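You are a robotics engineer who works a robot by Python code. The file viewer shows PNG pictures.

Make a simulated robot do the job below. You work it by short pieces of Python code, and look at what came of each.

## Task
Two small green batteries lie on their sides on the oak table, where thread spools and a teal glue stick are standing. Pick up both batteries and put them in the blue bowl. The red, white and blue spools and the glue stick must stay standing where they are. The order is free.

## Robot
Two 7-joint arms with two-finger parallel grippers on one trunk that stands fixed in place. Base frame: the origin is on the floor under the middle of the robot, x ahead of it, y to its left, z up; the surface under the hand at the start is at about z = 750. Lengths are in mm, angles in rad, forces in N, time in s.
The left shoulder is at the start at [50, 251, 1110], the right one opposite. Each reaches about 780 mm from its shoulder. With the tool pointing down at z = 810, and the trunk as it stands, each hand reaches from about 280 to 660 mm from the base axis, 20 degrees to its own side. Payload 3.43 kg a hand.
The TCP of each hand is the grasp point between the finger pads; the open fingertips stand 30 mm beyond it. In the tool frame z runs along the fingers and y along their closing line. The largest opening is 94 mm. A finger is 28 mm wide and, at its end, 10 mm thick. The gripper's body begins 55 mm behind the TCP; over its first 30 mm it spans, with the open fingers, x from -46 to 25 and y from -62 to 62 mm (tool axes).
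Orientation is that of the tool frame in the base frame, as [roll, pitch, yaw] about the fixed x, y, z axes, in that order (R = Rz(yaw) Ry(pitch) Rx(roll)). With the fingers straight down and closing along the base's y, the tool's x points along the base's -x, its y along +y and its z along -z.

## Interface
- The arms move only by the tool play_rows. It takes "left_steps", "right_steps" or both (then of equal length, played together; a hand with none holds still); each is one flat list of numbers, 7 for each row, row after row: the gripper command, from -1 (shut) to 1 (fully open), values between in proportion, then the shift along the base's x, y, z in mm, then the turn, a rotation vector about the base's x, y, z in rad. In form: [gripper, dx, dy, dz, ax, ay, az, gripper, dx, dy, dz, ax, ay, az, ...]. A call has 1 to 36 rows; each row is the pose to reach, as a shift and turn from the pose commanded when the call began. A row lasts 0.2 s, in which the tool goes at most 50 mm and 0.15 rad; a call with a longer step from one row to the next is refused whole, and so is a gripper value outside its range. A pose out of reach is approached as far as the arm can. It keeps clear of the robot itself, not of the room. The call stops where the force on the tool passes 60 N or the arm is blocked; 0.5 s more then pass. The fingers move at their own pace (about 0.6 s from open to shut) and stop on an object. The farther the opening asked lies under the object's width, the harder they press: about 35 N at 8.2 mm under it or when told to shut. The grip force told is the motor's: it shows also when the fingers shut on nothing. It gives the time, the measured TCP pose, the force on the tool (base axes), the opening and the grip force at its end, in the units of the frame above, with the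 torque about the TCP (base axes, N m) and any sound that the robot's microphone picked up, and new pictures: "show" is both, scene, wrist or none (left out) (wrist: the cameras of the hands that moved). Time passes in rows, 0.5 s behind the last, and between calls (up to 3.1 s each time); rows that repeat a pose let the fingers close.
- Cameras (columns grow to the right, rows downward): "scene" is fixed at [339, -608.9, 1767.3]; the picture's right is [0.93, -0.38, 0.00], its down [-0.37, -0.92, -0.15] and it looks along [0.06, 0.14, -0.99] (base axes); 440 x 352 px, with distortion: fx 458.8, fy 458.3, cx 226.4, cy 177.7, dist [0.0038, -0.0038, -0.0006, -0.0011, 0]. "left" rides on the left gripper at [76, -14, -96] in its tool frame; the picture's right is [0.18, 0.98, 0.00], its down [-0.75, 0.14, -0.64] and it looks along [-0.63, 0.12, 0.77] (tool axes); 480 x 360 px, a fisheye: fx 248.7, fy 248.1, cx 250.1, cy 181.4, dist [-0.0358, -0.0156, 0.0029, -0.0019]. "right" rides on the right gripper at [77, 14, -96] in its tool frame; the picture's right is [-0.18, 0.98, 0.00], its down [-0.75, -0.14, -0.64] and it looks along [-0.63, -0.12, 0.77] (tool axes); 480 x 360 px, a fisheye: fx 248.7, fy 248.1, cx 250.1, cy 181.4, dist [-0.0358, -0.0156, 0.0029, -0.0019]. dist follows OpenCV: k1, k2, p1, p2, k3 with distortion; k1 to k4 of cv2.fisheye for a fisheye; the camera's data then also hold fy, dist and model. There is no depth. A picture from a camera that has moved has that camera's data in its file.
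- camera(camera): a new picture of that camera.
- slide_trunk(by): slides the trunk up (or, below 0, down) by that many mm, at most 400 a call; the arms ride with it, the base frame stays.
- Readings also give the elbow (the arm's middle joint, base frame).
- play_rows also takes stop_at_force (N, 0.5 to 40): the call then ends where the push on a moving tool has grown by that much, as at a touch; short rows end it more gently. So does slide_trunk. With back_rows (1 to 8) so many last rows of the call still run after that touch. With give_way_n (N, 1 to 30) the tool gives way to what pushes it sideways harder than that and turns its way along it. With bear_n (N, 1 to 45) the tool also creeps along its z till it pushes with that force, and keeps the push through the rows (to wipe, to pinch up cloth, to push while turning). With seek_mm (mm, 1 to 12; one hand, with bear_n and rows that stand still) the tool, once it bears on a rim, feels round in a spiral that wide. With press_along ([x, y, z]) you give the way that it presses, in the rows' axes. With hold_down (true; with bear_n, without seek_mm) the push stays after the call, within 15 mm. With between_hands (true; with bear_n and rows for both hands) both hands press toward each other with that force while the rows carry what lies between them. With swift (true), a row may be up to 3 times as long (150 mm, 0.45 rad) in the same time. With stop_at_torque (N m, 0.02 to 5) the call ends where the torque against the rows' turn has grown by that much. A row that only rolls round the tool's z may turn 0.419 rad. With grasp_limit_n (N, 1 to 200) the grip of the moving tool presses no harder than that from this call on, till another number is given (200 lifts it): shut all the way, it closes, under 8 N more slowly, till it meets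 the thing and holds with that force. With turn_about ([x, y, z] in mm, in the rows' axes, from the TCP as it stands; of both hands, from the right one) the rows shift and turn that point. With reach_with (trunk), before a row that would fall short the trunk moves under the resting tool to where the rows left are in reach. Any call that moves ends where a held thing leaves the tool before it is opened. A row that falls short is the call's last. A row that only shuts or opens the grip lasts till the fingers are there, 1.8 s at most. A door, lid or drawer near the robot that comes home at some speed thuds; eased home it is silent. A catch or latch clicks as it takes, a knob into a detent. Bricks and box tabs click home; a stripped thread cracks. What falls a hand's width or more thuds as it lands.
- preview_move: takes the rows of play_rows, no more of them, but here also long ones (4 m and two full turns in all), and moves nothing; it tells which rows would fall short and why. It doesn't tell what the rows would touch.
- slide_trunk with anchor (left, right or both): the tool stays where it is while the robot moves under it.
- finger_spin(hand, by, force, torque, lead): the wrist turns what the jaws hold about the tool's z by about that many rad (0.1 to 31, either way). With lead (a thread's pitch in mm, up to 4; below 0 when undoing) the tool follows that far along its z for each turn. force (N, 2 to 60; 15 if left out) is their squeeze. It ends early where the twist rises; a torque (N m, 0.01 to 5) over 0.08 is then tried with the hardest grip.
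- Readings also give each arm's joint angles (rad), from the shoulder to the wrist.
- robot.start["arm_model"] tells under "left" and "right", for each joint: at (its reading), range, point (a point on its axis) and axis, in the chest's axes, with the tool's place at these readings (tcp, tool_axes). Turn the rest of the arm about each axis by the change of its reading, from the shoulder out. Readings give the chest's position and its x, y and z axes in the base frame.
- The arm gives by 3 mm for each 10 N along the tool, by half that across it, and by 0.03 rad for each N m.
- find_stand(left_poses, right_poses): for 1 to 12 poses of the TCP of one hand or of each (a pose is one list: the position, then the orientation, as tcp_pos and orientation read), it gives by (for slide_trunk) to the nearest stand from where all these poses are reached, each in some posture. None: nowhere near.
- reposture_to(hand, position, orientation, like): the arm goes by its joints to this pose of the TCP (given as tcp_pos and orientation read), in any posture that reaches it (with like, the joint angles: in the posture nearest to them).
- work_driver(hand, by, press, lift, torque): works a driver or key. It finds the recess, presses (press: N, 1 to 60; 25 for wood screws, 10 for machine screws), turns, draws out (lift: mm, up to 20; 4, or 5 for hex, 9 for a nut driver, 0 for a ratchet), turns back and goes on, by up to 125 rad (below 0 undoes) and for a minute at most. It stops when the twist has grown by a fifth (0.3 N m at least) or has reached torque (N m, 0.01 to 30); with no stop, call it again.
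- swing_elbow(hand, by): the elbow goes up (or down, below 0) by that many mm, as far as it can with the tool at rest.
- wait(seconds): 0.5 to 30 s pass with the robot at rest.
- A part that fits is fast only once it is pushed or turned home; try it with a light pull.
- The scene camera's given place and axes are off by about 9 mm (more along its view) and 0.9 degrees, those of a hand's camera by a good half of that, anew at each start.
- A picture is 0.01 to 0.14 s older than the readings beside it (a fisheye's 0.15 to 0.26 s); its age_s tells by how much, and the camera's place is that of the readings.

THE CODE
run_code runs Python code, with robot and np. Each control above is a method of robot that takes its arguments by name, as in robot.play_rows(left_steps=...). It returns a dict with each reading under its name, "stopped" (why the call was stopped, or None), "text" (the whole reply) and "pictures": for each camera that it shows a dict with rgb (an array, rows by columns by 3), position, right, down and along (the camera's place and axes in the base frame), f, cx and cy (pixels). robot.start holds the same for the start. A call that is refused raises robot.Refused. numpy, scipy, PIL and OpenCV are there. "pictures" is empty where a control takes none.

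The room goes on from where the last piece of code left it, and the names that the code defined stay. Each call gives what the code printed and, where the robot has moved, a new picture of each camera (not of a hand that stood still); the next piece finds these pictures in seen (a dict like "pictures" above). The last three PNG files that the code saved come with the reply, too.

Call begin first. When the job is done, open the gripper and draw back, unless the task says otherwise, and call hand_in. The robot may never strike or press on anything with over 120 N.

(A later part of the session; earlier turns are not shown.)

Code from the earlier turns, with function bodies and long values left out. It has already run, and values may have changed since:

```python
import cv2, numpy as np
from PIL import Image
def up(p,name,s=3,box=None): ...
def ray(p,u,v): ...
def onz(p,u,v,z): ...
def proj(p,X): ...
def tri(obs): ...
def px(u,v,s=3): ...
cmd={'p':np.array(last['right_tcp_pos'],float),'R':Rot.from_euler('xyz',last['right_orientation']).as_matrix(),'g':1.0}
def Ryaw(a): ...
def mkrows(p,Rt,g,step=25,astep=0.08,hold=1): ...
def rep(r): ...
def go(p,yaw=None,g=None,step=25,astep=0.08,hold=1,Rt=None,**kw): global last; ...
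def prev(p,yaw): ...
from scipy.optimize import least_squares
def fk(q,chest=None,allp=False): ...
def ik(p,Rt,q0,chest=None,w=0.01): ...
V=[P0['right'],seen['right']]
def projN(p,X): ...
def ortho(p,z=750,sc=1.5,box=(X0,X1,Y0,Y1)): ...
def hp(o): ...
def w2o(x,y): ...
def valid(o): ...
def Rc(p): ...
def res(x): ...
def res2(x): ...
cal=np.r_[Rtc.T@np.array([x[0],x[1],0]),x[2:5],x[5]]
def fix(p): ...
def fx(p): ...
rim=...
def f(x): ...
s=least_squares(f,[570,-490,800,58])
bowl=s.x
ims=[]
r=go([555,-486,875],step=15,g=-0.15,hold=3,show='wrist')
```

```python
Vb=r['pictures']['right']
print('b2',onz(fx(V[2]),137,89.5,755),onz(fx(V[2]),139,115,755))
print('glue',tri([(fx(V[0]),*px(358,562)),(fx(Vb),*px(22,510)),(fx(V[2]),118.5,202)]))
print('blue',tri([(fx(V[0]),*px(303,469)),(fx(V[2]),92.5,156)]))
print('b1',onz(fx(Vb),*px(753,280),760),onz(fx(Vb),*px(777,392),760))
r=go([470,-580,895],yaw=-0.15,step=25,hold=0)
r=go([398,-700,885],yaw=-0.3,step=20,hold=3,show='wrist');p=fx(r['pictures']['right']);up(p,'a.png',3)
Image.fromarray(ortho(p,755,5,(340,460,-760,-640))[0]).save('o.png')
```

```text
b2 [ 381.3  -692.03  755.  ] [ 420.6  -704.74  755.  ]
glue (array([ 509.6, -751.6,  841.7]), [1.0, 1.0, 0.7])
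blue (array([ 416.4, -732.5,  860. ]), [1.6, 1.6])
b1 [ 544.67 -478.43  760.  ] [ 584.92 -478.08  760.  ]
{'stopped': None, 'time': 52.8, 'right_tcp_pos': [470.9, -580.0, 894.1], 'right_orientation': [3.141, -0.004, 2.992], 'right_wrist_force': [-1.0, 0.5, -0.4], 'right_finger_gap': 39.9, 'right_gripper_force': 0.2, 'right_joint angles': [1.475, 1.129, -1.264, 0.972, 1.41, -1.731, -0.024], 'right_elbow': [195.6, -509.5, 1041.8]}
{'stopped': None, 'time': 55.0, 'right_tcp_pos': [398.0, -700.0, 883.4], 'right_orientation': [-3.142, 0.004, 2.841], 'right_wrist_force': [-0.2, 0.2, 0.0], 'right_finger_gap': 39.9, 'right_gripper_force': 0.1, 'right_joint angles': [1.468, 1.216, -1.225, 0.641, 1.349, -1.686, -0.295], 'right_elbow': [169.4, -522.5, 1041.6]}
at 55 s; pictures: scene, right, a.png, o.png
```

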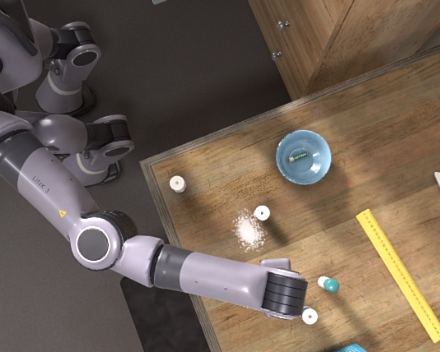

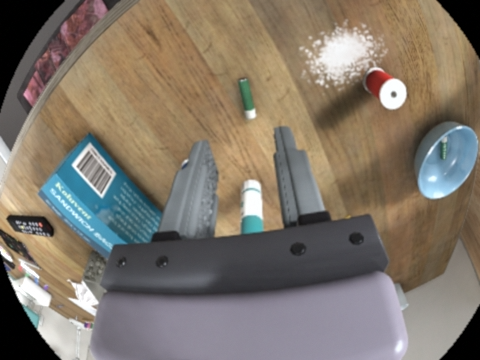

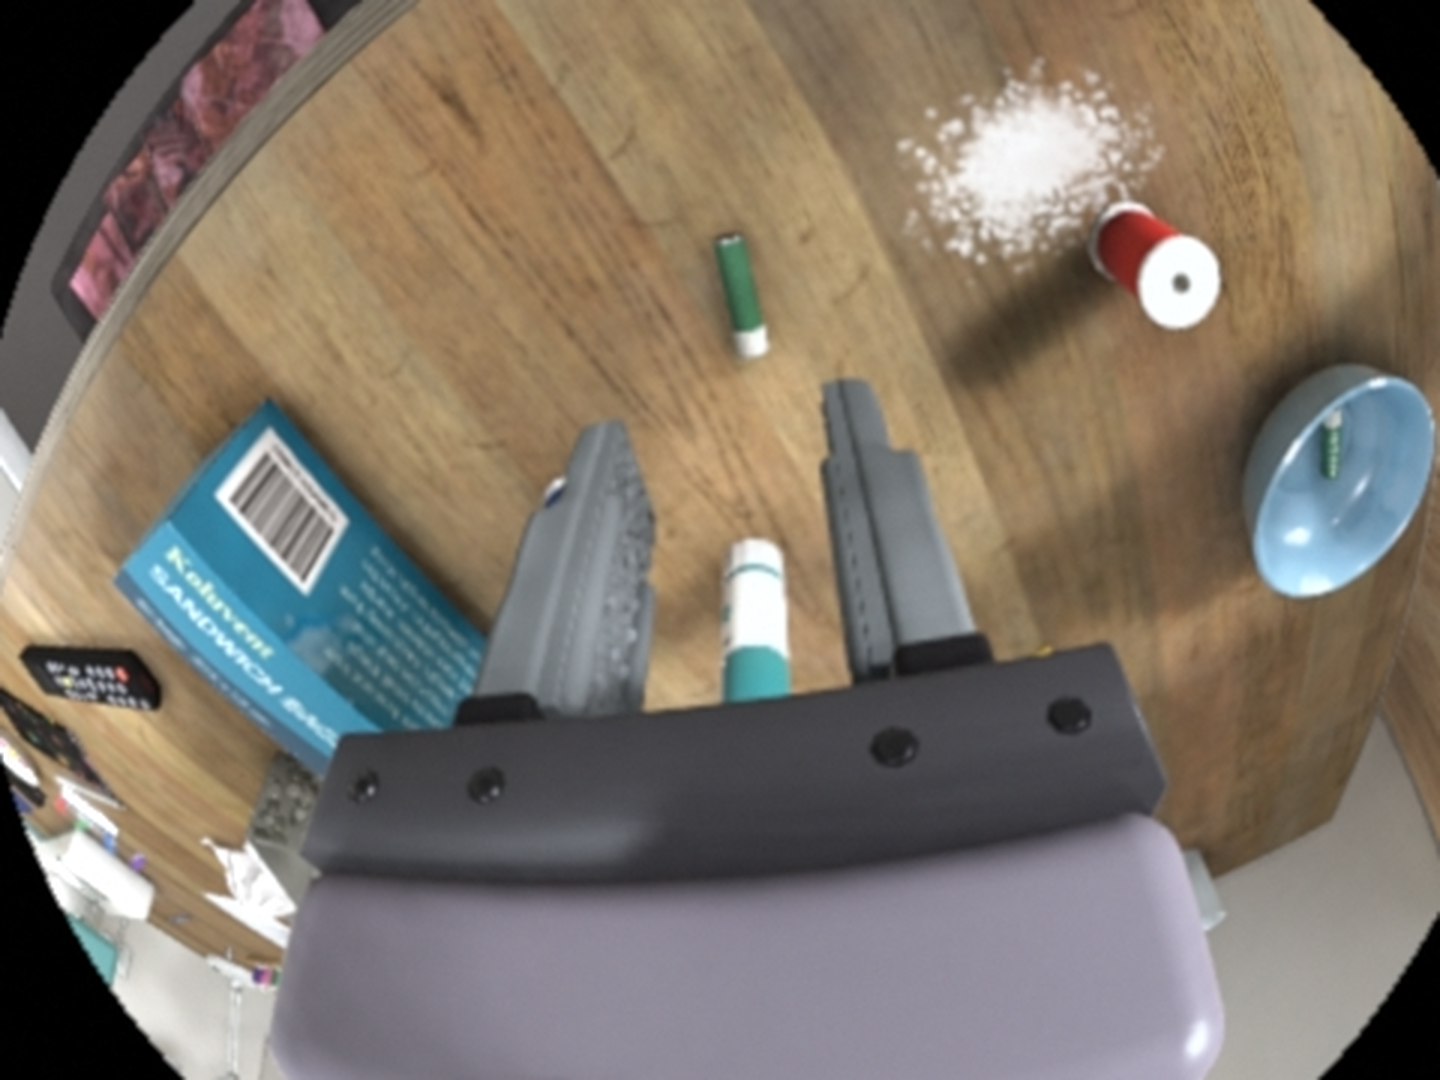

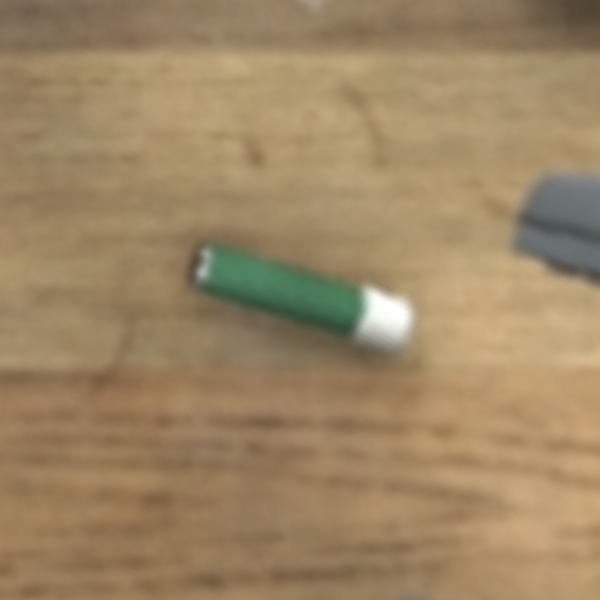

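```python
r=go([400.5,-699,805],yaw=-0.29,step=12,hold=3,show='wrist');p=fx(r['pictures']['right']);up(p,'a.png',3)
Image.fromarray(ortho(p,755,5,(340,460,-760,-640))[0]).save('o.png')
```

```text
{'stopped': None, 'time': 57.1, 'right_tcp_pos': [399.9, -699.2, 803.5], 'right_orientation': [3.14, 0.004, 2.848], 'right_wrist_force': [1.1, -0.2, -0.2], 'right_finger_gap': 39.9, 'right_gripper_force': 0.1, 'right_joint angles': [1.243, 1.185, -1.201, 0.599, 1.45, -1.503, -0.314], 'right_elbow': [174.3, -519.9, 1016.8]}
at 57 s; pictures: scene, right, a.png, o.png
```

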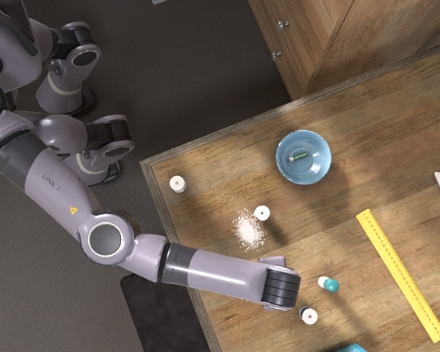

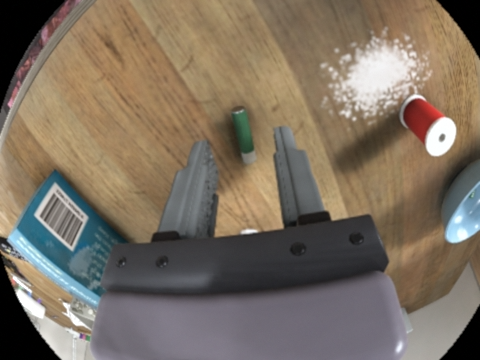

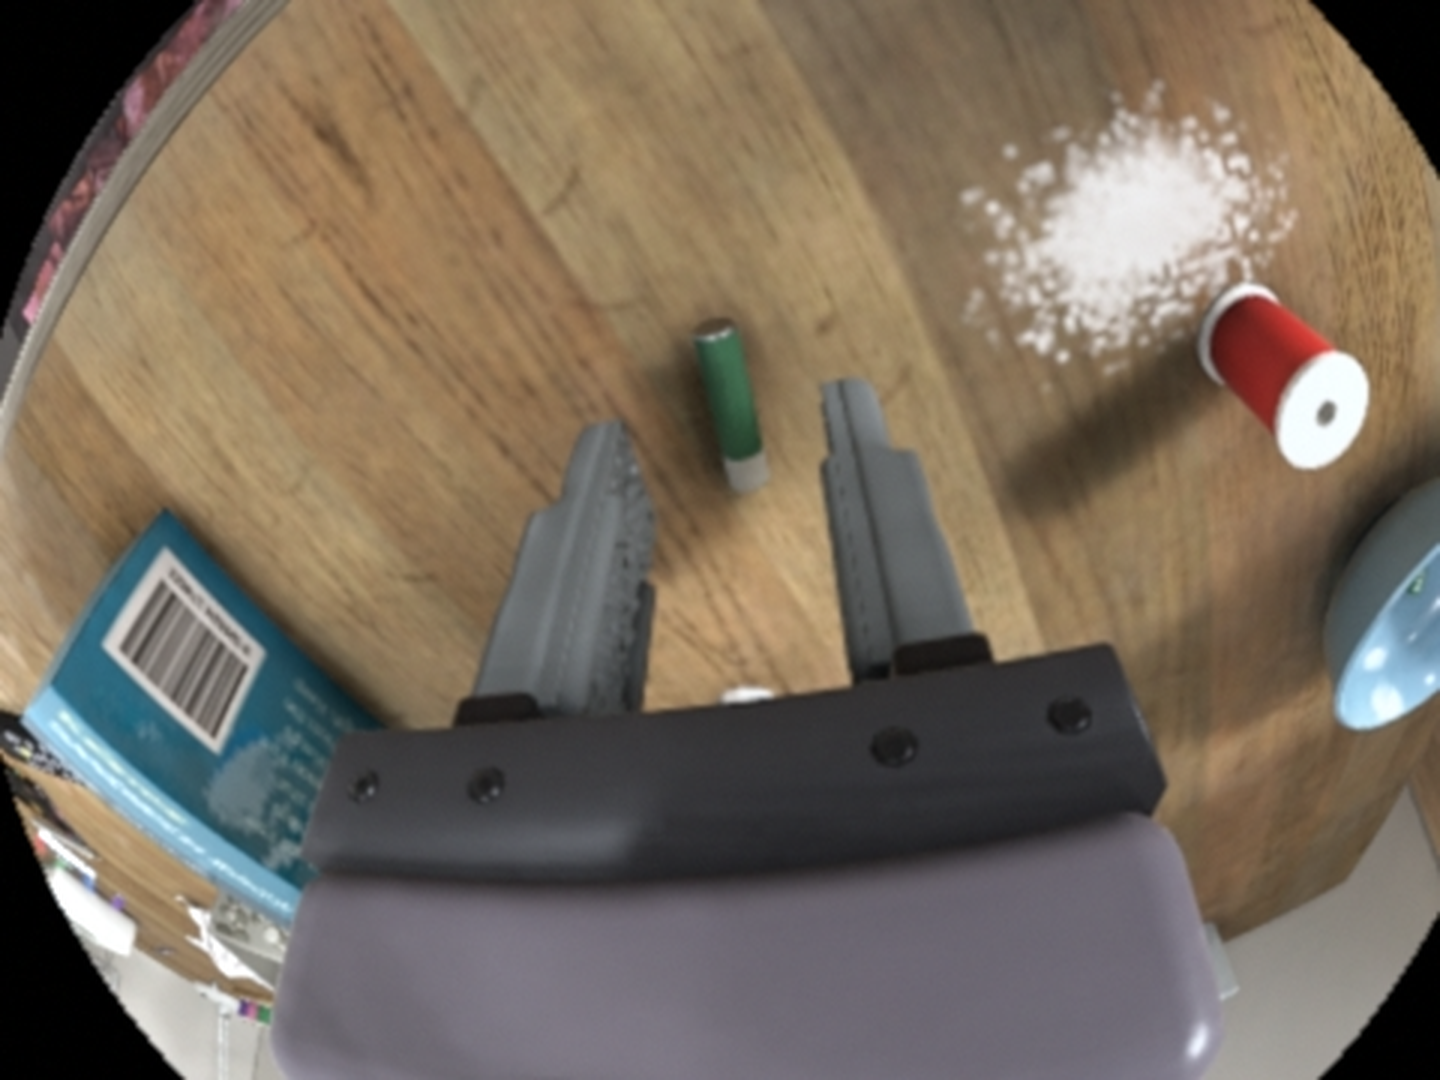

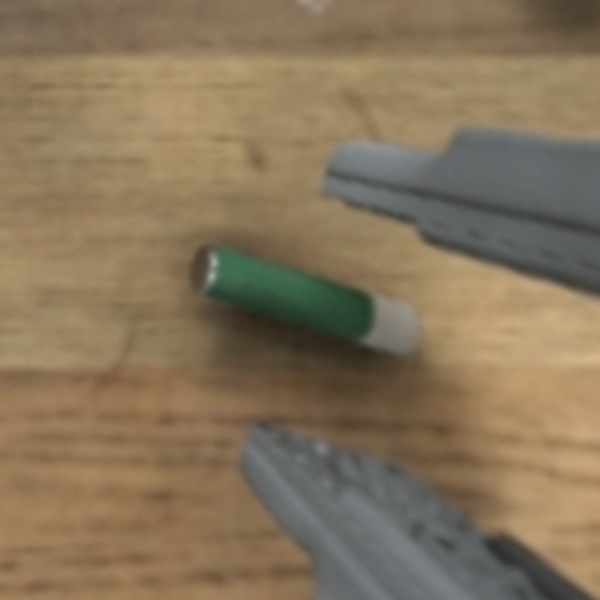

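```python
r=go([401.5,-699.3,788],step=8)
r=go([401.5,-699.3,774],step=1.2,stop_at_force=3)
r=go(cmd['p']+[0,0,1.0])
r=go(cmd['p'],g=-0.6,hold=2)
r=go(cmd['p'],g=-1,hold=5,grasp_limit_n=18)
r=go(cmd['p']+[0,0,25],step=5,hold=2,show='wrist');up(r['pictures']['right'],'a.png',3)
```

```text
{'stopped': None, 'time': 58.1, 'right_tcp_pos': [401.2, -699.7, 788.0], 'right_orientation': [3.14, 0.004, 2.848], 'right_wrist_force': [-0.4, -0.1, 0.0], 'right_finger_gap': 39.9, 'right_gripper_force': 0.0, 'right_joint angles': [1.204, 1.162, -1.196, 0.562, 1.463, -1.468, -0.33], 'right_elbow': [177.8, -516.5, 1010.4]}
{'stopped': "stopped in row 9 (right hand): the force on the tool changed by as much as was asked; the commanded pose now lies on the row's line, as far along as the tool got", 'time': 60.3, 'right_tcp_pos': [401.6, -700.0, 780.2], 'right_orientation': [3.14, 0.003, 2.848], 'right_wrist_force': [0.7, 0.0, -0.3], 'right_finger_gap': 39.9, 'right_gripper_force': 0.2, 'right_joint angles': [1.19, 1.147, -1.19, 0.538, 1.466, -1.454, -0.34], 'right_elbow': [181.1, -516.4, 1002.2]}
{'stopped': None, 'time': 60.7, 'right_tcp_pos': [401.5, -700.1, 781.0], 'right_orientation': [3.14, 0.003, 2.848], 'right_wrist_force': [1.2, -0.8, -0.1], 'right_finger_gap': 39.9, 'right_gripper_force': 0.1, 'right_joint angles': [1.192, 1.148, -1.19, 0.543, 1.464, -1.456, -0.339], 'right_elbow': [180.0, -515.9, 1007.8]}
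{'stopped': None, 'time': 62.9, 'right_tcp_pos': [401.5, -700.1, 781.1], 'right_orientation': [3.14, 0.003, 2.848], 'right_wrist_force': [0.2, -1.4, -0.6], 'right_finger_gap': 22.7, 'right_gripper_force': 0.1, 'right_joint angles': [1.192, 1.148, -1.19, 0.543, 1.464, -1.456, -0.339], 'right_elbow': [180.0, -515.9, 1007.8]}
{'stopped': None, 'time': 64.7, 'right_tcp_pos': [401.5, -700.1, 781.1], 'right_orientation': [3.14, 0.003, 2.848], 'right_wrist_force': [-0.7, -0.4, -0.1], 'right_finger_gap': 9.0, 'right_gripper_force': 21.6, 'right_joint angles': [1.192, 1.148, -1.19, 0.543, 1.464, -1.456, -0.339], 'right_elbow': [180.0, -515.9, 1007.8]}
{'stopped': 'stopped in row 7 (right hand): the held thing left the tool; the commanded pose is now the measured one', 'time': 67.3, 'right_tcp_pos': [401.7, -699.4, 806.4], 'right_orientation': [3.14, 0.003, 2.848], 'right_wrist_force': [0.1, -0.5, 0.0], 'right_finger_gap': 0.1, 'right_gripper_force': 27.5, 'right_joint angles': [1.243, 1.178, -1.182, 0.588, 1.433, -1.513, -0.318], 'right_elbow': [173.9, -521.7, 1013.8]}
at 67 s; pictures: scene, right, a.png
```

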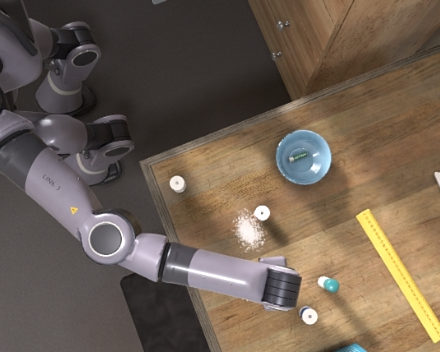

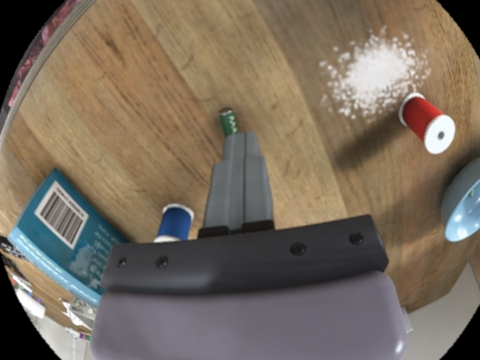

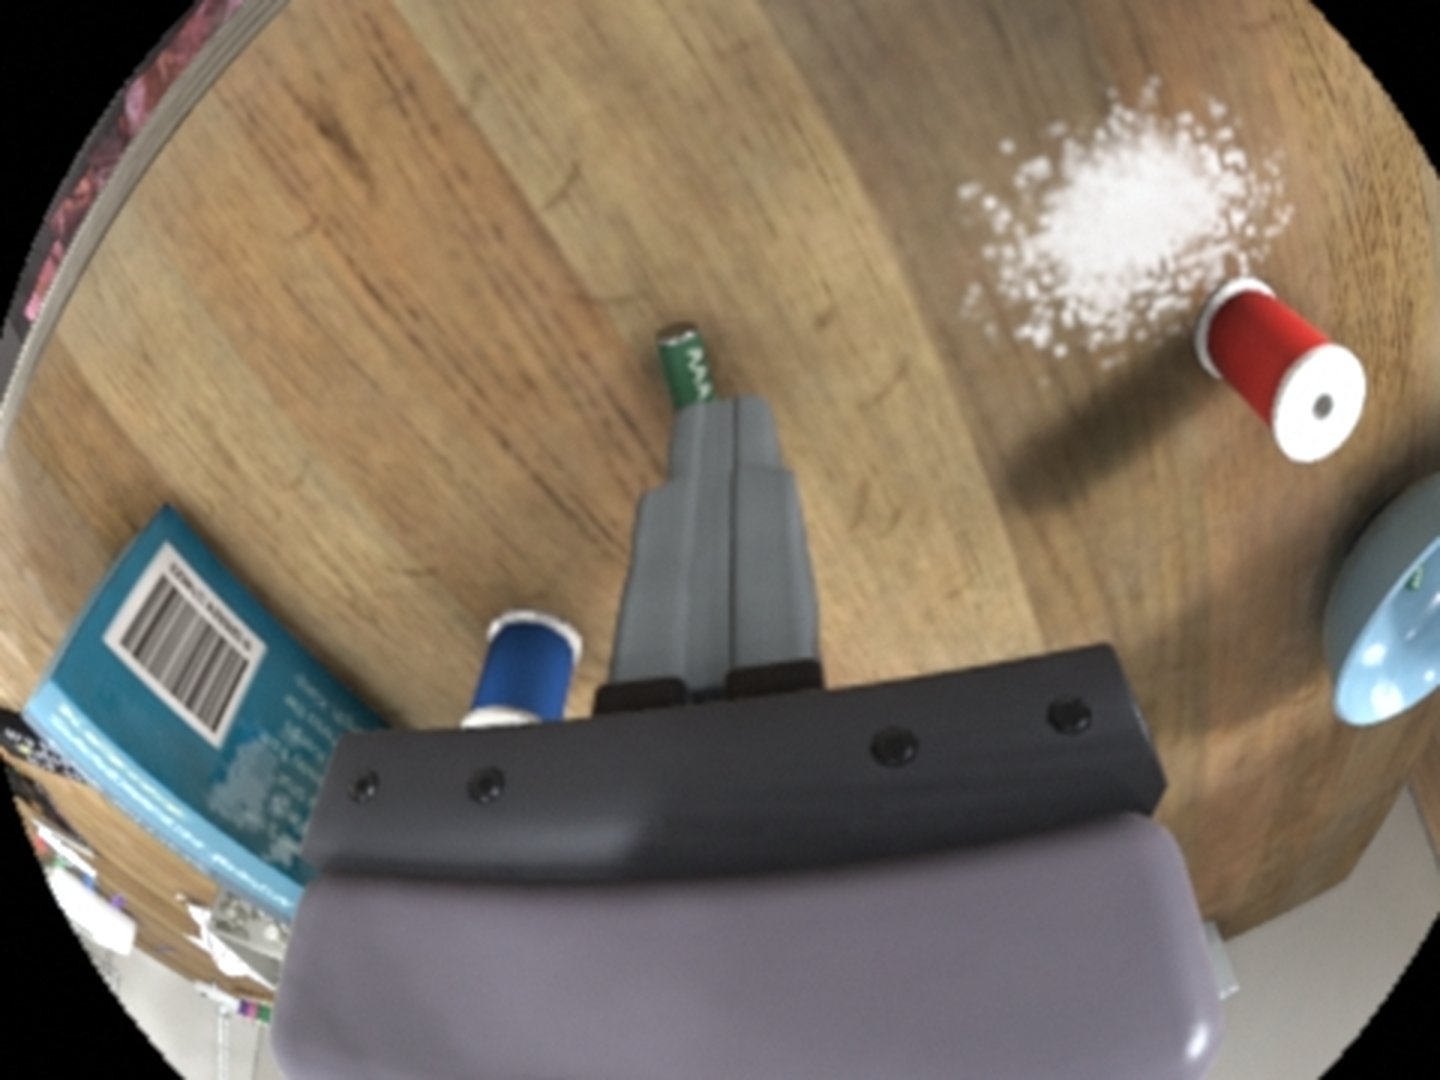

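```python
r=go(cmd['p'],g=-0.15,hold=5,show='wrist');p1=fx(r['pictures']['right'])
robot.wait(seconds=1.5)
p2=fx(robot.camera(camera='right')['pictures']['right'])
Image.fromarray(np.hstack([ortho(q,755,5,(340,460,-760,-640))[0] for q in (p1,p2)])).save('o.png')
up(p2,'a.png',8,(180,90,320,220))
print(r['text'])
```

```text
{'stopped': None, 'time': 69.1, 'right_tcp_pos': [401.7, -699.4, 806.4], 'right_orientation': [3.14, 0.003, 2.848], 'right_wrist_force': [-1.3, 0.1, -0.5], 'right_finger_gap': 40.0, 'right_gripper_force': 0.1, 'right_joint angles': [1.243, 1.178, -1.182, 0.588, 1.433, -1.513, -0.318], 'right_elbow': [173.9, -521.7, 1013.8]}
time: 69.1
left_tcp_pos: [401.7, -45.4, 937.3]
left_orientation: [3.141, 0.0, -3.141]
left_wrist_force: [1.2, -0.5, 0.7]
left_mean force: [0.13, -0.07, -0.07]
left_ft_torque: [0.02, 0.0, 0.0]
left_finger_gap: 94.3
left_gripper_force: 0.0
left_joint angles: [1.799, 0.019, -1.585, 1.447, -1.342, 1.59, -1.714]
left_elbow: [340.6, 237.5, 1117.3]
right_tcp_pos: [401.7, -699.4, 806.4]
right_orientation: [3.14, 0.003, 2.848]
right_wrist_force: [-1.3, 0.1, -0.5]
right_mean force: [0.07, -0.04, -0.18]
right_ft_torque: [0.01, -0.01, 0.02]
right_finger_gap: 40.0
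right_gripper_force: 0.1
right_joint angles: [1.243, 1.178, -1.182, 0.588, 1.433, -1.513, -0.318]
right_elbow: [173.9, -521.7, 1013.8]
right joints allow a turn about the tool's z of: [3.316, -2.618]
trunk travel left (down, up): [-266.0, 166.0]
chest position: [-0.9, 0.0, 1051.0]
chest axes: [[1.0, 0.0, 0.0], [0.0, 1.0, 0.0], [0.0, 0.0, 1.0]]
at 71 s; pictures: scene, right, o.png, a.png
```

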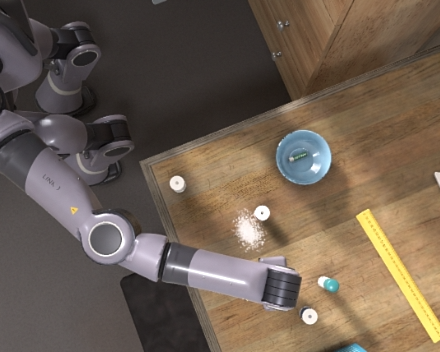

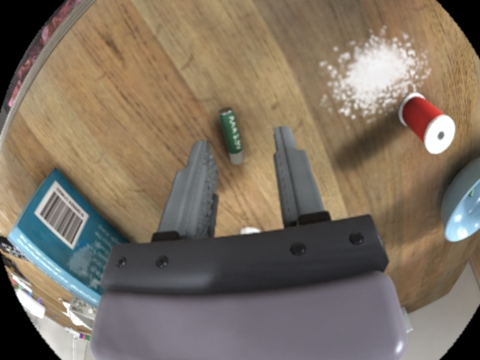

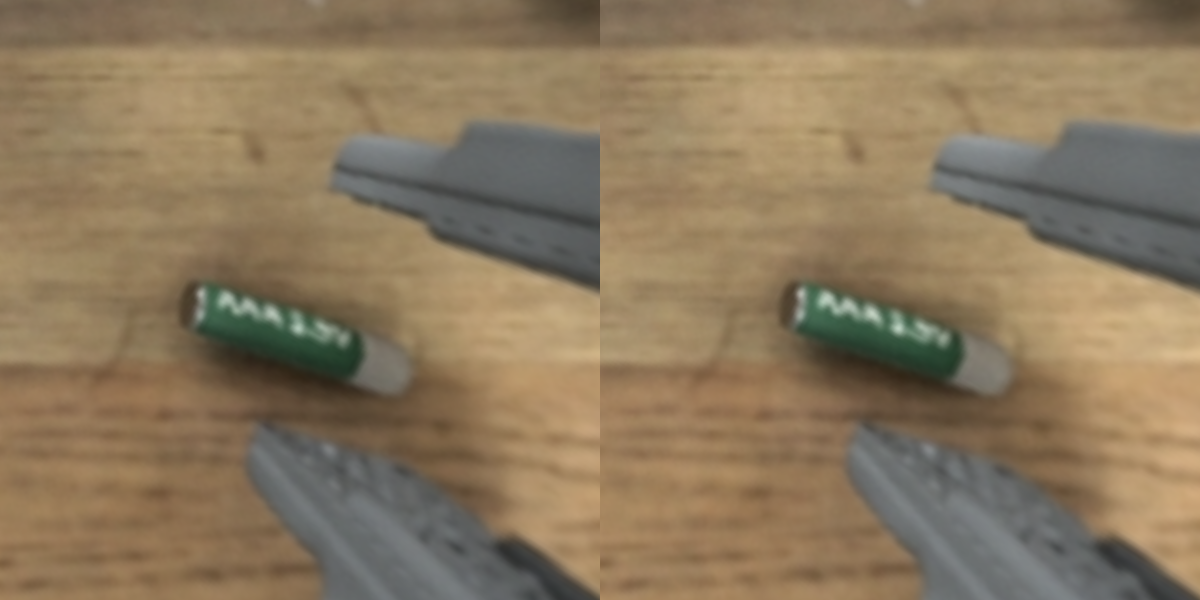

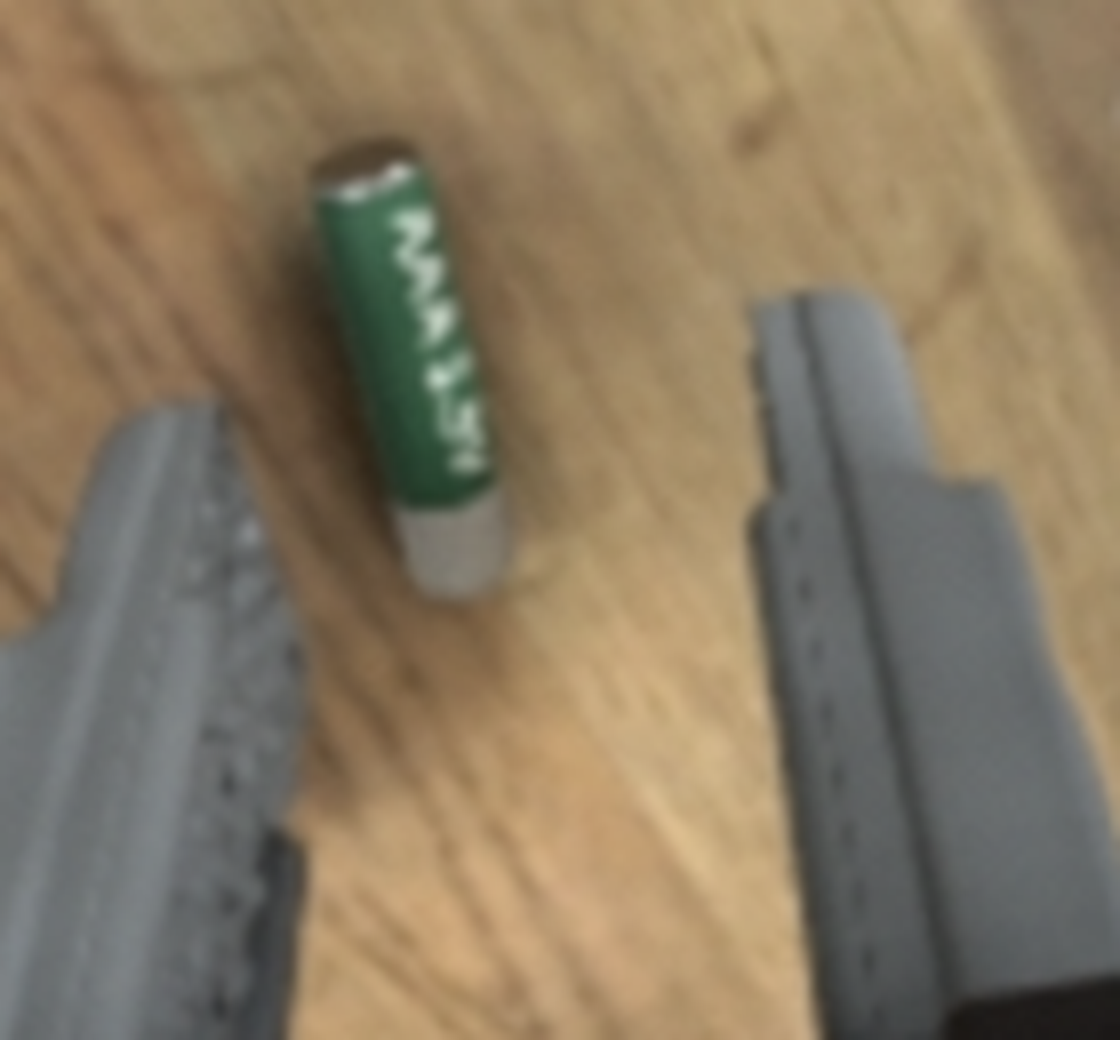

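```python
r=go([400.3,-707.8,800],yaw=-0.298,step=5)
r=go([400.3,-707.8,782],step=5,hold=3)
for i in range(8):
    r=go(cmd['p']-[0,0,0.6],hold=4)
    mf=r.get('right_mean force');print('   cmd z',cmd['p'][2],mf)
    if mf[2]>1.0: break
```

```text
{'stopped': None, 'time': 71.5, 'right_tcp_pos': [398.3, -709.3, 798.3], 'right_orientation': [3.14, 0.003, 2.848], 'right_wrist_force': [0.6, 0.2, 1.0], 'right_finger_gap': 40.0, 'right_gripper_force': 0.1, 'right_joint angles': [1.255, 1.134, -1.182, 0.475, 1.421, -1.497, -0.387], 'right_elbow': [188.0, -513.1, 1015.1]}
{'stopped': None, 'time': 73.0, 'right_tcp_pos': [398.9, -709.0, 782.2], 'right_orientation': [3.14, 0.003, 2.848], 'right_wrist_force': [-0.3, -1.0, 0.1], 'right_finger_gap': 40.0, 'right_gripper_force': 0.0, 'right_joint angles': [1.216, 1.107, -1.171, 0.433, 1.433, -1.461, -0.408], 'right_elbow': [193.4, -510.8, 1007.8]}
{'stopped': None, 'time': 74.1, 'right_tcp_pos': [399.4, -708.8, 780.6], 'right_orientation': [3.14, 0.003, 2.848], 'right_wrist_force': [-0.2, -0.7, -0.2], 'right_finger_gap': 40.0, 'right_gripper_force': 0.0, 'right_joint angles': [1.215, 1.107, -1.171, 0.429, 1.433, -1.459, -0.408], 'right_elbow': [194.7, -508.4, 1007.5]}
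   cmd z 781.4 [-0.04, -0.41, -0.12]
{'stopped': None, 'time': 75.2, 'right_tcp_pos': [399.4, -708.8, 780.6], 'right_orientation': [3.14, 0.003, 2.848], 'right_wrist_force': [-0.4, -0.4, -0.3], 'right_finger_gap': 40.0, 'right_gripper_force': 0.0, 'right_joint angles': [1.215, 1.107, -1.171, 0.429, 1.433, -1.459, -0.408], 'right_elbow': [194.7, -508.4, 1007.5]}
   cmd z 780.8 [-0.04, 0.18, 0.0]
{'stopped': None, 'time': 76.3, 'right_tcp_pos': [398.7, -708.7, 779.2], 'right_orientation': [3.14, 0.003, 2.848], 'right_wrist_force': [-0.3, 0.6, 0.0], 'right_finger_gap': 40.0, 'right_gripper_force': 0.1, 'right_joint angles': [1.213, 1.105, -1.171, 0.426, 1.435, -1.457, -0.41], 'right_elbow': [196.5, -505.9, 1004.4]}
   cmd z 780.1999999999999 [0.15, -0.08, 0.1]
{'stopped': None, 'time': 77.4, 'right_tcp_pos': [398.7, -708.7, 779.2], 'right_orientation': [3.14, 0.003, 2.848], 'right_wrist_force': [-0.6, -0.1, -0.4], 'right_finger_gap': 40.0, 'right_gripper_force': 0.1, 'right_joint angles': [1.213, 1.105, -1.171, 0.428, 1.435, -1.457, -0.41], 'right_elbow': [196.5, -505.9, 1004.4]}
   cmd z 779.5999999999999 [0.09, -0.06, 0.03]
{'stopped': None, 'time': 78.5, 'right_tcp_pos': [398.7, -708.7, 779.2], 'right_orientation': [3.14, 0.003, 2.848], 'right_wrist_force': [-0.3, -0.6, 2.6], 'right_finger_gap': 40.0, 'right_gripper_force': 0.1, 'right_joint angles': [1.213, 1.101, -1.169, 0.422, 1.435, -1.457, -0.412], 'right_elbow': [190.4, -507.8, 1005.0]}
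   cmd z 778.9999999999999 [0.83, -0.55, 2.71]
at 79 s; pictures: scene, right
```

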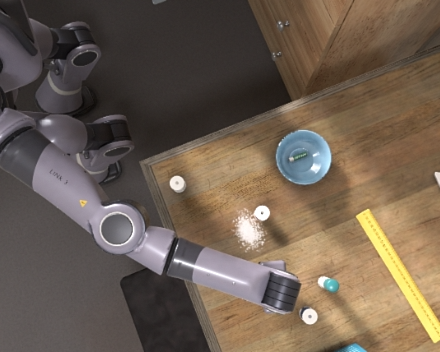

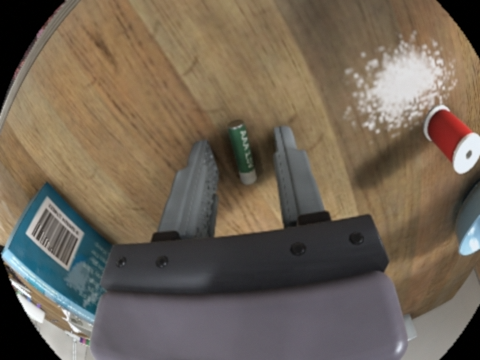

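```python
r=go(cmd['p']+[0,0,0.4],hold=2);print(r.get('right_mean force'))
r=go(cmd['p'],g=-0.65,hold=4,grasp_limit_n=10)
r=go(cmd['p'],g=-1,hold=8,grasp_limit_n=10,show='wrist');pa=r['pictures']['right'];print(r.get('right_mean force'))
r=go(cmd['p']+[0,0,4],step=1,hold=3,show='wrist');pb=r['pictures']['right']
r=robot.wait(seconds=3);rep(r)
pc=robot.camera(camera='right')['pictures']['right']
Image.fromarray(np.hstack([cv2.resize(q['rgb'][105:205,200:280],None,fx=7,fy=7,interpolation=cv2.INTER_CUBIC) for q in (pa,pb,pc)])).save('o.png')
```

```text
{'stopped': None, 'time': 79.2, 'right_tcp_pos': [398.7, -708.6, 779.2], 'right_orientation': [3.14, 0.003, 2.848], 'right_wrist_force': [0.9, -1.2, 2.7], 'right_finger_gap': 40.1, 'right_gripper_force': 0.1, 'right_joint angles': [1.215, 1.101, -1.169, 0.422, 1.435, -1.457, -0.412], 'right_elbow': [190.4, -507.8, 1005.0]}
[0.75, -0.71, 2.51]
{'stopped': None, 'time': 82.1, 'right_tcp_pos': [398.3, -708.3, 779.2], 'right_orientation': [-3.14, 0.0, 2.848], 'right_wrist_force': [0.7, 0.2, 2.2], 'right_finger_gap': 18.1, 'right_gripper_force': 0.0, 'right_joint angles': [1.211, 1.105, -1.168, 0.428, 1.433, -1.459, -0.407], 'right_elbow': [194.8, -508.4, 1003.8]}
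{'stopped': None, 'time': 84.7, 'right_tcp_pos': [398.7, -708.9, 779.2], 'right_orientation': [-3.14, 0.0, 2.848], 'right_wrist_force': [0.3, -1.0, 2.5], 'right_finger_gap': 8.9, 'right_gripper_force': 21.3, 'right_joint angles': [1.218, 1.094, -1.168, 0.407, 1.428, -1.459, -0.417], 'right_elbow': [198.8, -506.0, 1006.2]}
[-0.18, -0.22, 2.61]
{'stopped': None, 'time': 86.2, 'right_tcp_pos': [400.0, -708.6, 783.0], 'right_orientation': [3.141, 0.0, 2.848], 'right_wrist_force': [-0.1, 0.2, -0.1], 'right_finger_gap': 8.9, 'right_gripper_force': 20.7, 'right_joint angles': [1.223, 1.1, -1.168, 0.417, 1.426, -1.466, -0.412], 'right_elbow': [191.7, -506.3, 1003.5]}
{'stopped': None, 'time': 89.2, 'right_tcp_pos': [400.0, -708.6, 782.9], 'right_orientation': [3.141, 0.0, 2.848], 'right_wrist_force': [-0.6, 0.6, 0.5], 'right_finger_gap': 8.9, 'right_gripper_force': 21.0, 'right_joint angles': [1.222, 1.1, -1.168, 0.417, 1.426, -1.466, -0.412], 'right_elbow': [191.7, -506.3, 1003.5]}
at 89 s; pictures: scene, right, o.png
```

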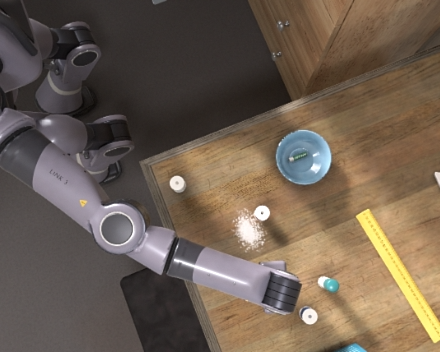

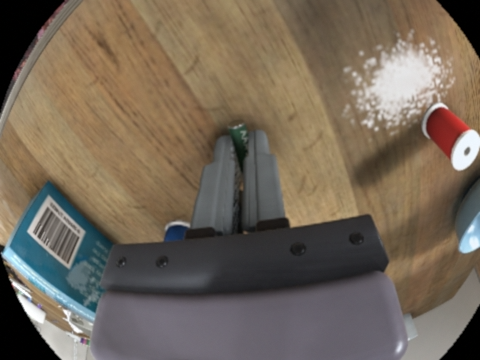

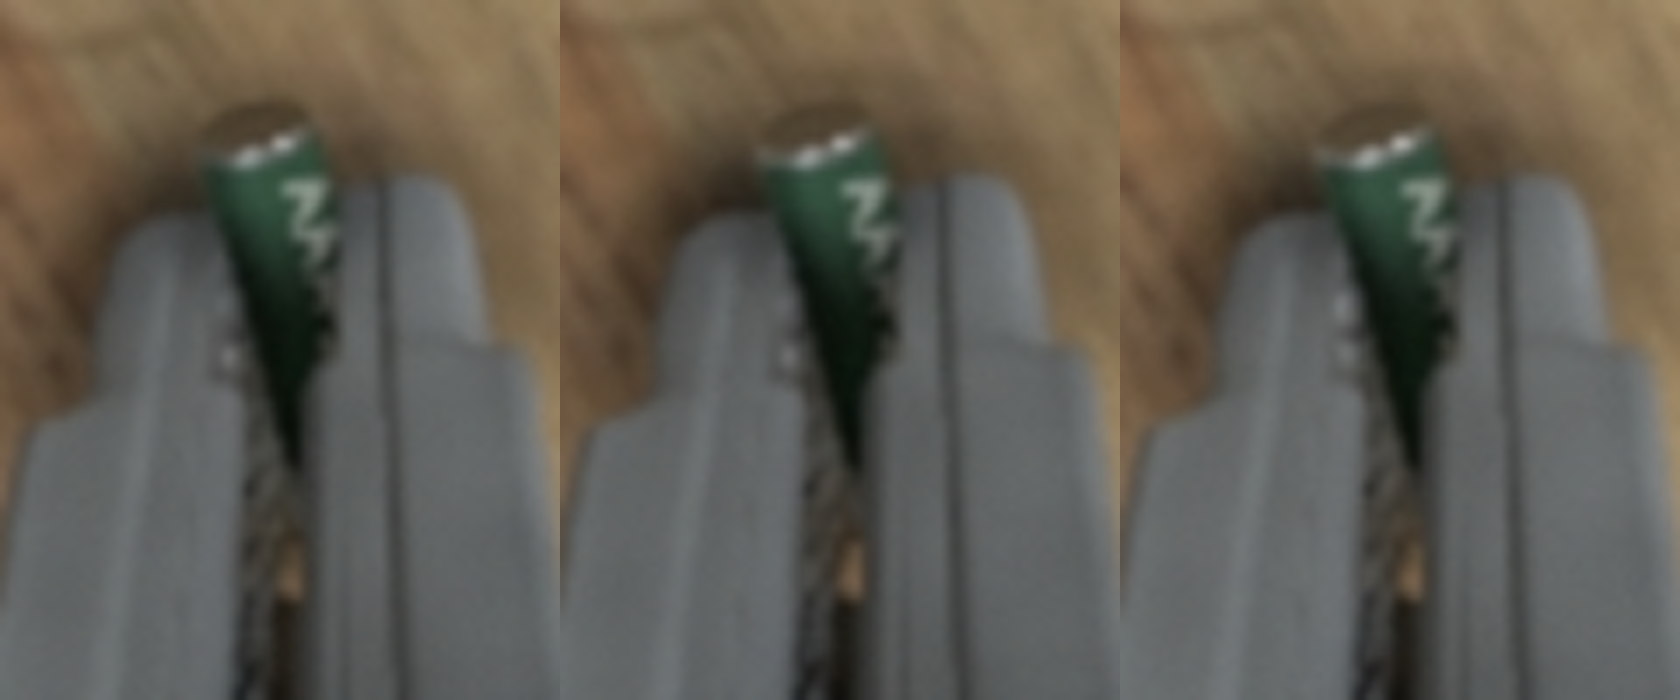

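```python
r=go(cmd['p']+[0,0,15],step=2.5,hold=5)
assert not r['stopped'] and r['right_finger_gap']>8
r=go([402,-704,850],step=6,hold=2,show='wrist');pa=r['pictures']['right']
assert not r['stopped'] and r['right_finger_gap']>8
r=go([565,-500,850],yaw=0,step=12,hold=2,show='wrist');pb=r['pictures']['right']
assert not r['stopped'] and r['right_finger_gap']>8
r=go([565.5,-500,808],step=6,hold=2,show='wrist');pc=r['pictures']['right']
Image.fromarray(np.hstack([cv2.resize(q['rgb'][105:205,200:280],None,fx=7,fy=7,interpolation=cv2.INTER_CUBIC) for q in (pa,pb,pc)])).save('o.png')
up(pc,'a.png',3)
```

```text
{'stopped': None, 'time': 91.5, 'right_tcp_pos': [399.9, -708.6, 799.1], 'right_orientation': [-3.14, 0.0, 2.848], 'right_wrist_force': [0.9, 0.1, -0.3], 'right_finger_gap': 8.9, 'right_gripper_force': 20.7, 'right_joint angles': [1.251, 1.124, -1.164, 0.457, 1.407, -1.501, -0.394], 'right_elbow': [189.9, -511.9, 1015.2]}
{'stopped': None, 'time': 93.8, 'right_tcp_pos': [400.9, -704.2, 850.8], 'right_orientation': [3.141, 0.0, 2.848], 'right_wrist_force': [-0.4, 0.0, -0.5], 'right_finger_gap': 8.9, 'right_gripper_force': 20.7, 'right_joint angles': [1.363, 1.171, -1.154, 0.555, 1.337, -1.621, -0.344], 'right_elbow': [179.8, -517.3, 1030.9]}
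{'stopped': None, 'time': 98.8, 'right_tcp_pos': [564.9, -501.1, 849.8], 'right_orientation': [-3.141, 0.0, -3.141], 'right_wrist_force': [-0.6, -0.7, -0.2], 'right_finger_gap': 8.9, 'right_gripper_force': 21.0, 'right_joint angles': [1.452, 0.728, -1.229, 0.59, 1.302, -1.641, -0.164], 'right_elbow': [284.2, -438.7, 1027.2]}
{'stopped': None, 'time': 100.9, 'right_tcp_pos': [566.0, -500.1, 808.8], 'right_orientation': [-3.141, 0.0, -3.141], 'right_wrist_force': [-0.2, 0.1, 0.3], 'right_finger_gap': 8.9, 'right_gripper_force': 20.9, 'right_joint angles': [1.37, 0.709, -1.215, 0.56, 1.299, -1.559, -0.176], 'right_elbow': [283.9, -430.9, 1004.9]}
at 101 s; pictures: scene, right, o.png, a.png
```

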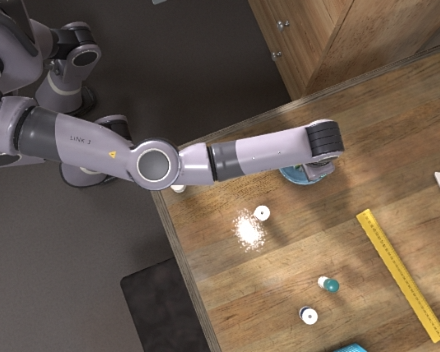

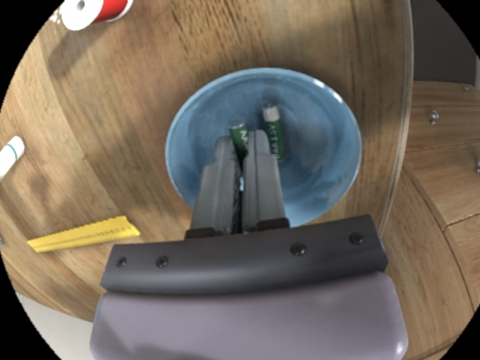

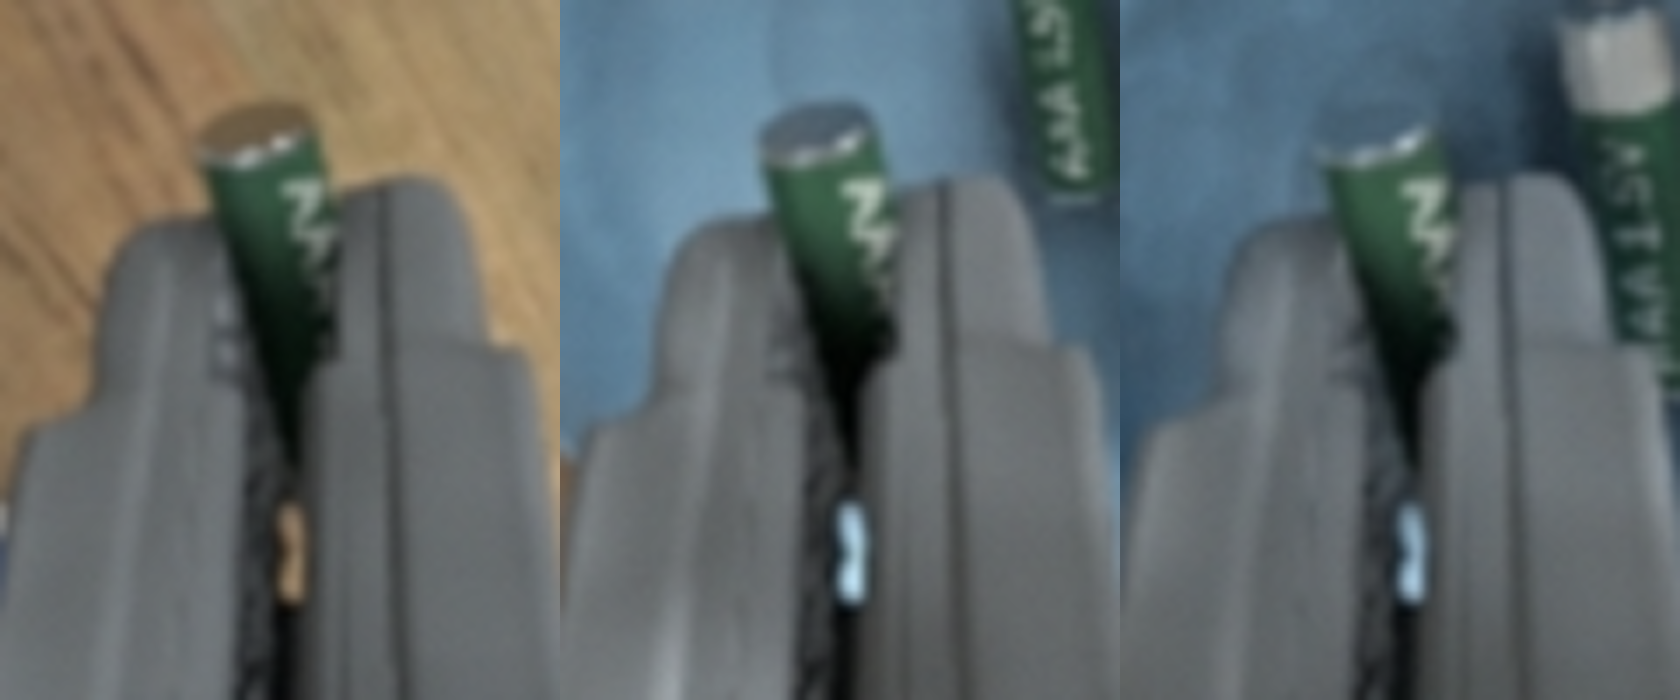

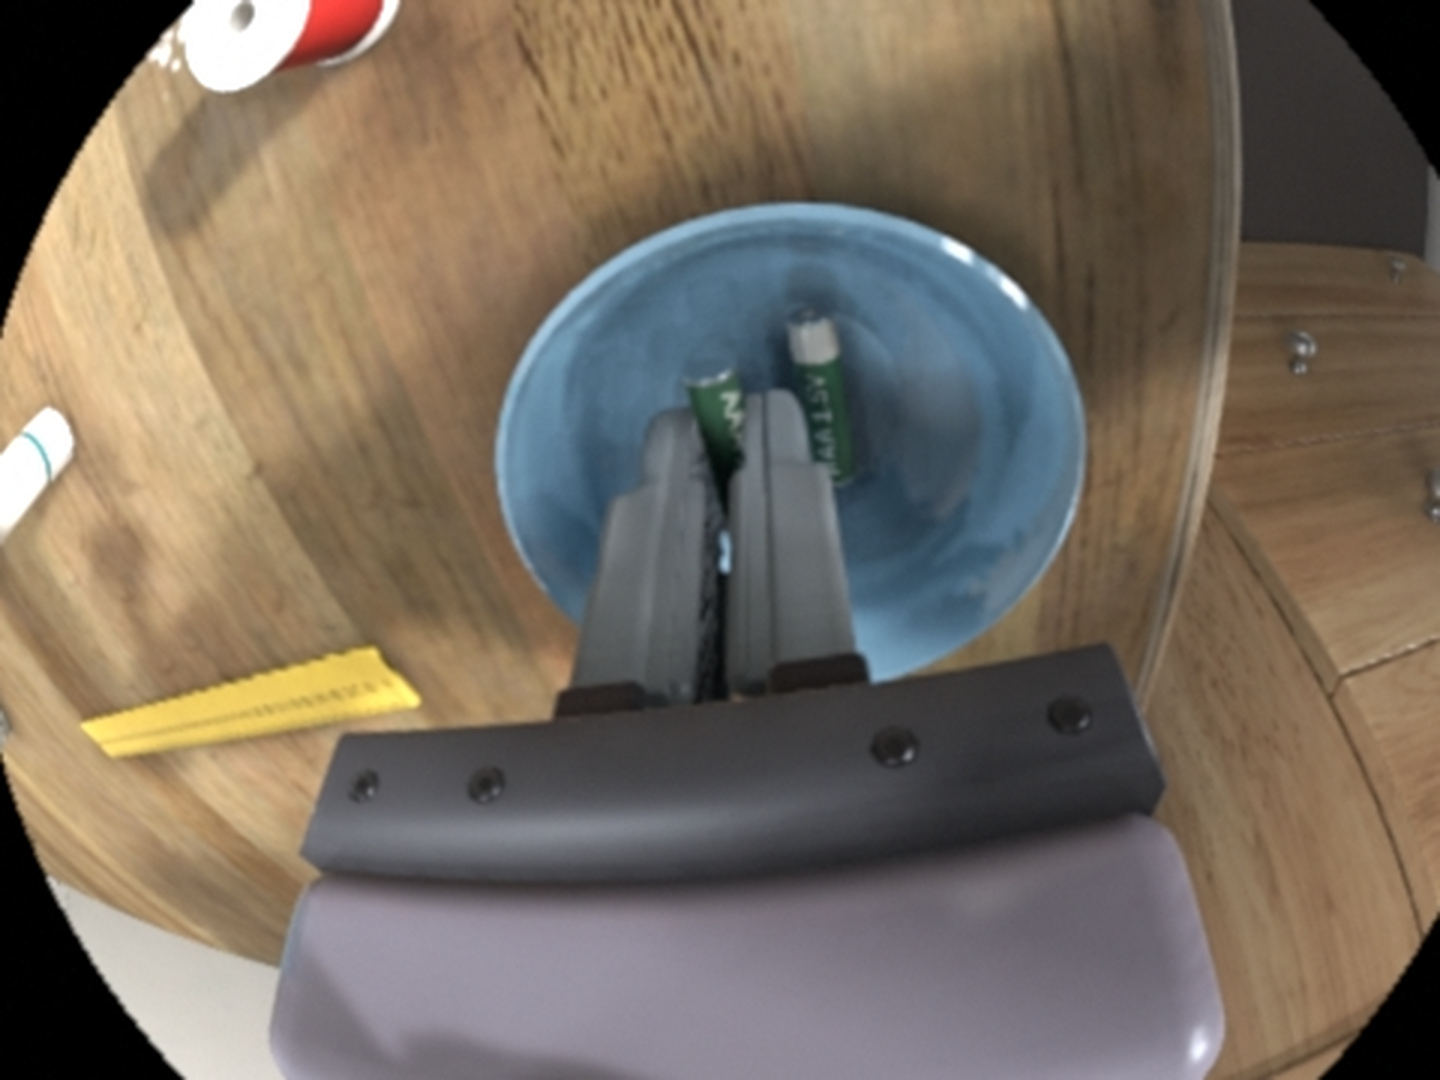

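```python
r=go([565.5,-498.5,800],step=4)
r=go([565.5,-498.5,790.5],step=1.0,stop_at_force=2.5)
if r['stopped']: r=go(cmd['p']+[0,0,2.0])
r=go(cmd['p'],g=-0.68,hold=6)
r=go(cmd['p']+[0,2,28],step=4)
r=go([555,-486,875],step=15,g=-0.15,hold=3,show='wrist');up(r['pictures']['right'],'a.png',3)
```

```text
{'stopped': None, 'time': 101.8, 'right_tcp_pos': [565.7, -499.6, 800.8], 'right_orientation': [-3.141, 0.0, -3.141], 'right_wrist_force': [-0.6, -0.4, 0.0], 'right_finger_gap': 8.9, 'right_gripper_force': 20.9, 'right_joint angles': [1.356, 0.702, -1.211, 0.55, 1.297, -1.545, -0.178], 'right_elbow': [287.4, -429.6, 1002.1]}
{'stopped': None, 'time': 104.2, 'right_tcp_pos': [565.1, -500.1, 792.0], 'right_orientation': [-3.141, 0.0, -3.141], 'right_wrist_force': [0.0, 0.0, -0.2], 'right_finger_gap': 8.9, 'right_gripper_force': 21.1, 'right_joint angles': [1.342, 0.693, -1.208, 0.531, 1.295, -1.525, -0.188], 'right_elbow': [285.9, -425.5, 996.5]}
{'stopped': None, 'time': 106.0, 'right_tcp_pos': [565.1, -500.1, 792.0], 'right_orientation': [-3.141, 0.0, -3.141], 'right_wrist_force': [-0.1, -0.8, -0.2], 'right_finger_gap': 15.0, 'right_gripper_force': 0.0, 'right_joint angles': [1.342, 0.693, -1.208, 0.531, 1.295, -1.525, -0.188], 'right_elbow': [285.9, -425.5, 996.5]}
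{'stopped': None, 'time': 107.9, 'right_tcp_pos': [564.8, -496.5, 818.1], 'right_orientation': [-3.141, 0.002, -3.141], 'right_wrist_force': [-0.3, 0.0, 0.1], 'right_finger_gap': 15.0, 'right_gripper_force': 0.0, 'right_joint angles': [1.381, 0.719, -1.197, 0.595, 1.286, -1.587, -0.155], 'right_elbow': [280.8, -434.9, 1006.6]}
{'stopped': None, 'time': 109.4, 'right_tcp_pos': [553.5, -486.2, 872.6], 'right_orientation': [-3.141, 0.002, -3.141], 'right_wrist_force': [0.0, -0.4, -0.8], 'right_finger_gap': 39.9, 'right_gripper_force': 0.0, 'right_joint angles': [1.44, 0.801, -1.194, 0.782, 1.302, -1.702, -0.054], 'right_elbow': [267.1, -452.6, 1029.8]}
at 109 s; pictures: scene, right, a.png
```

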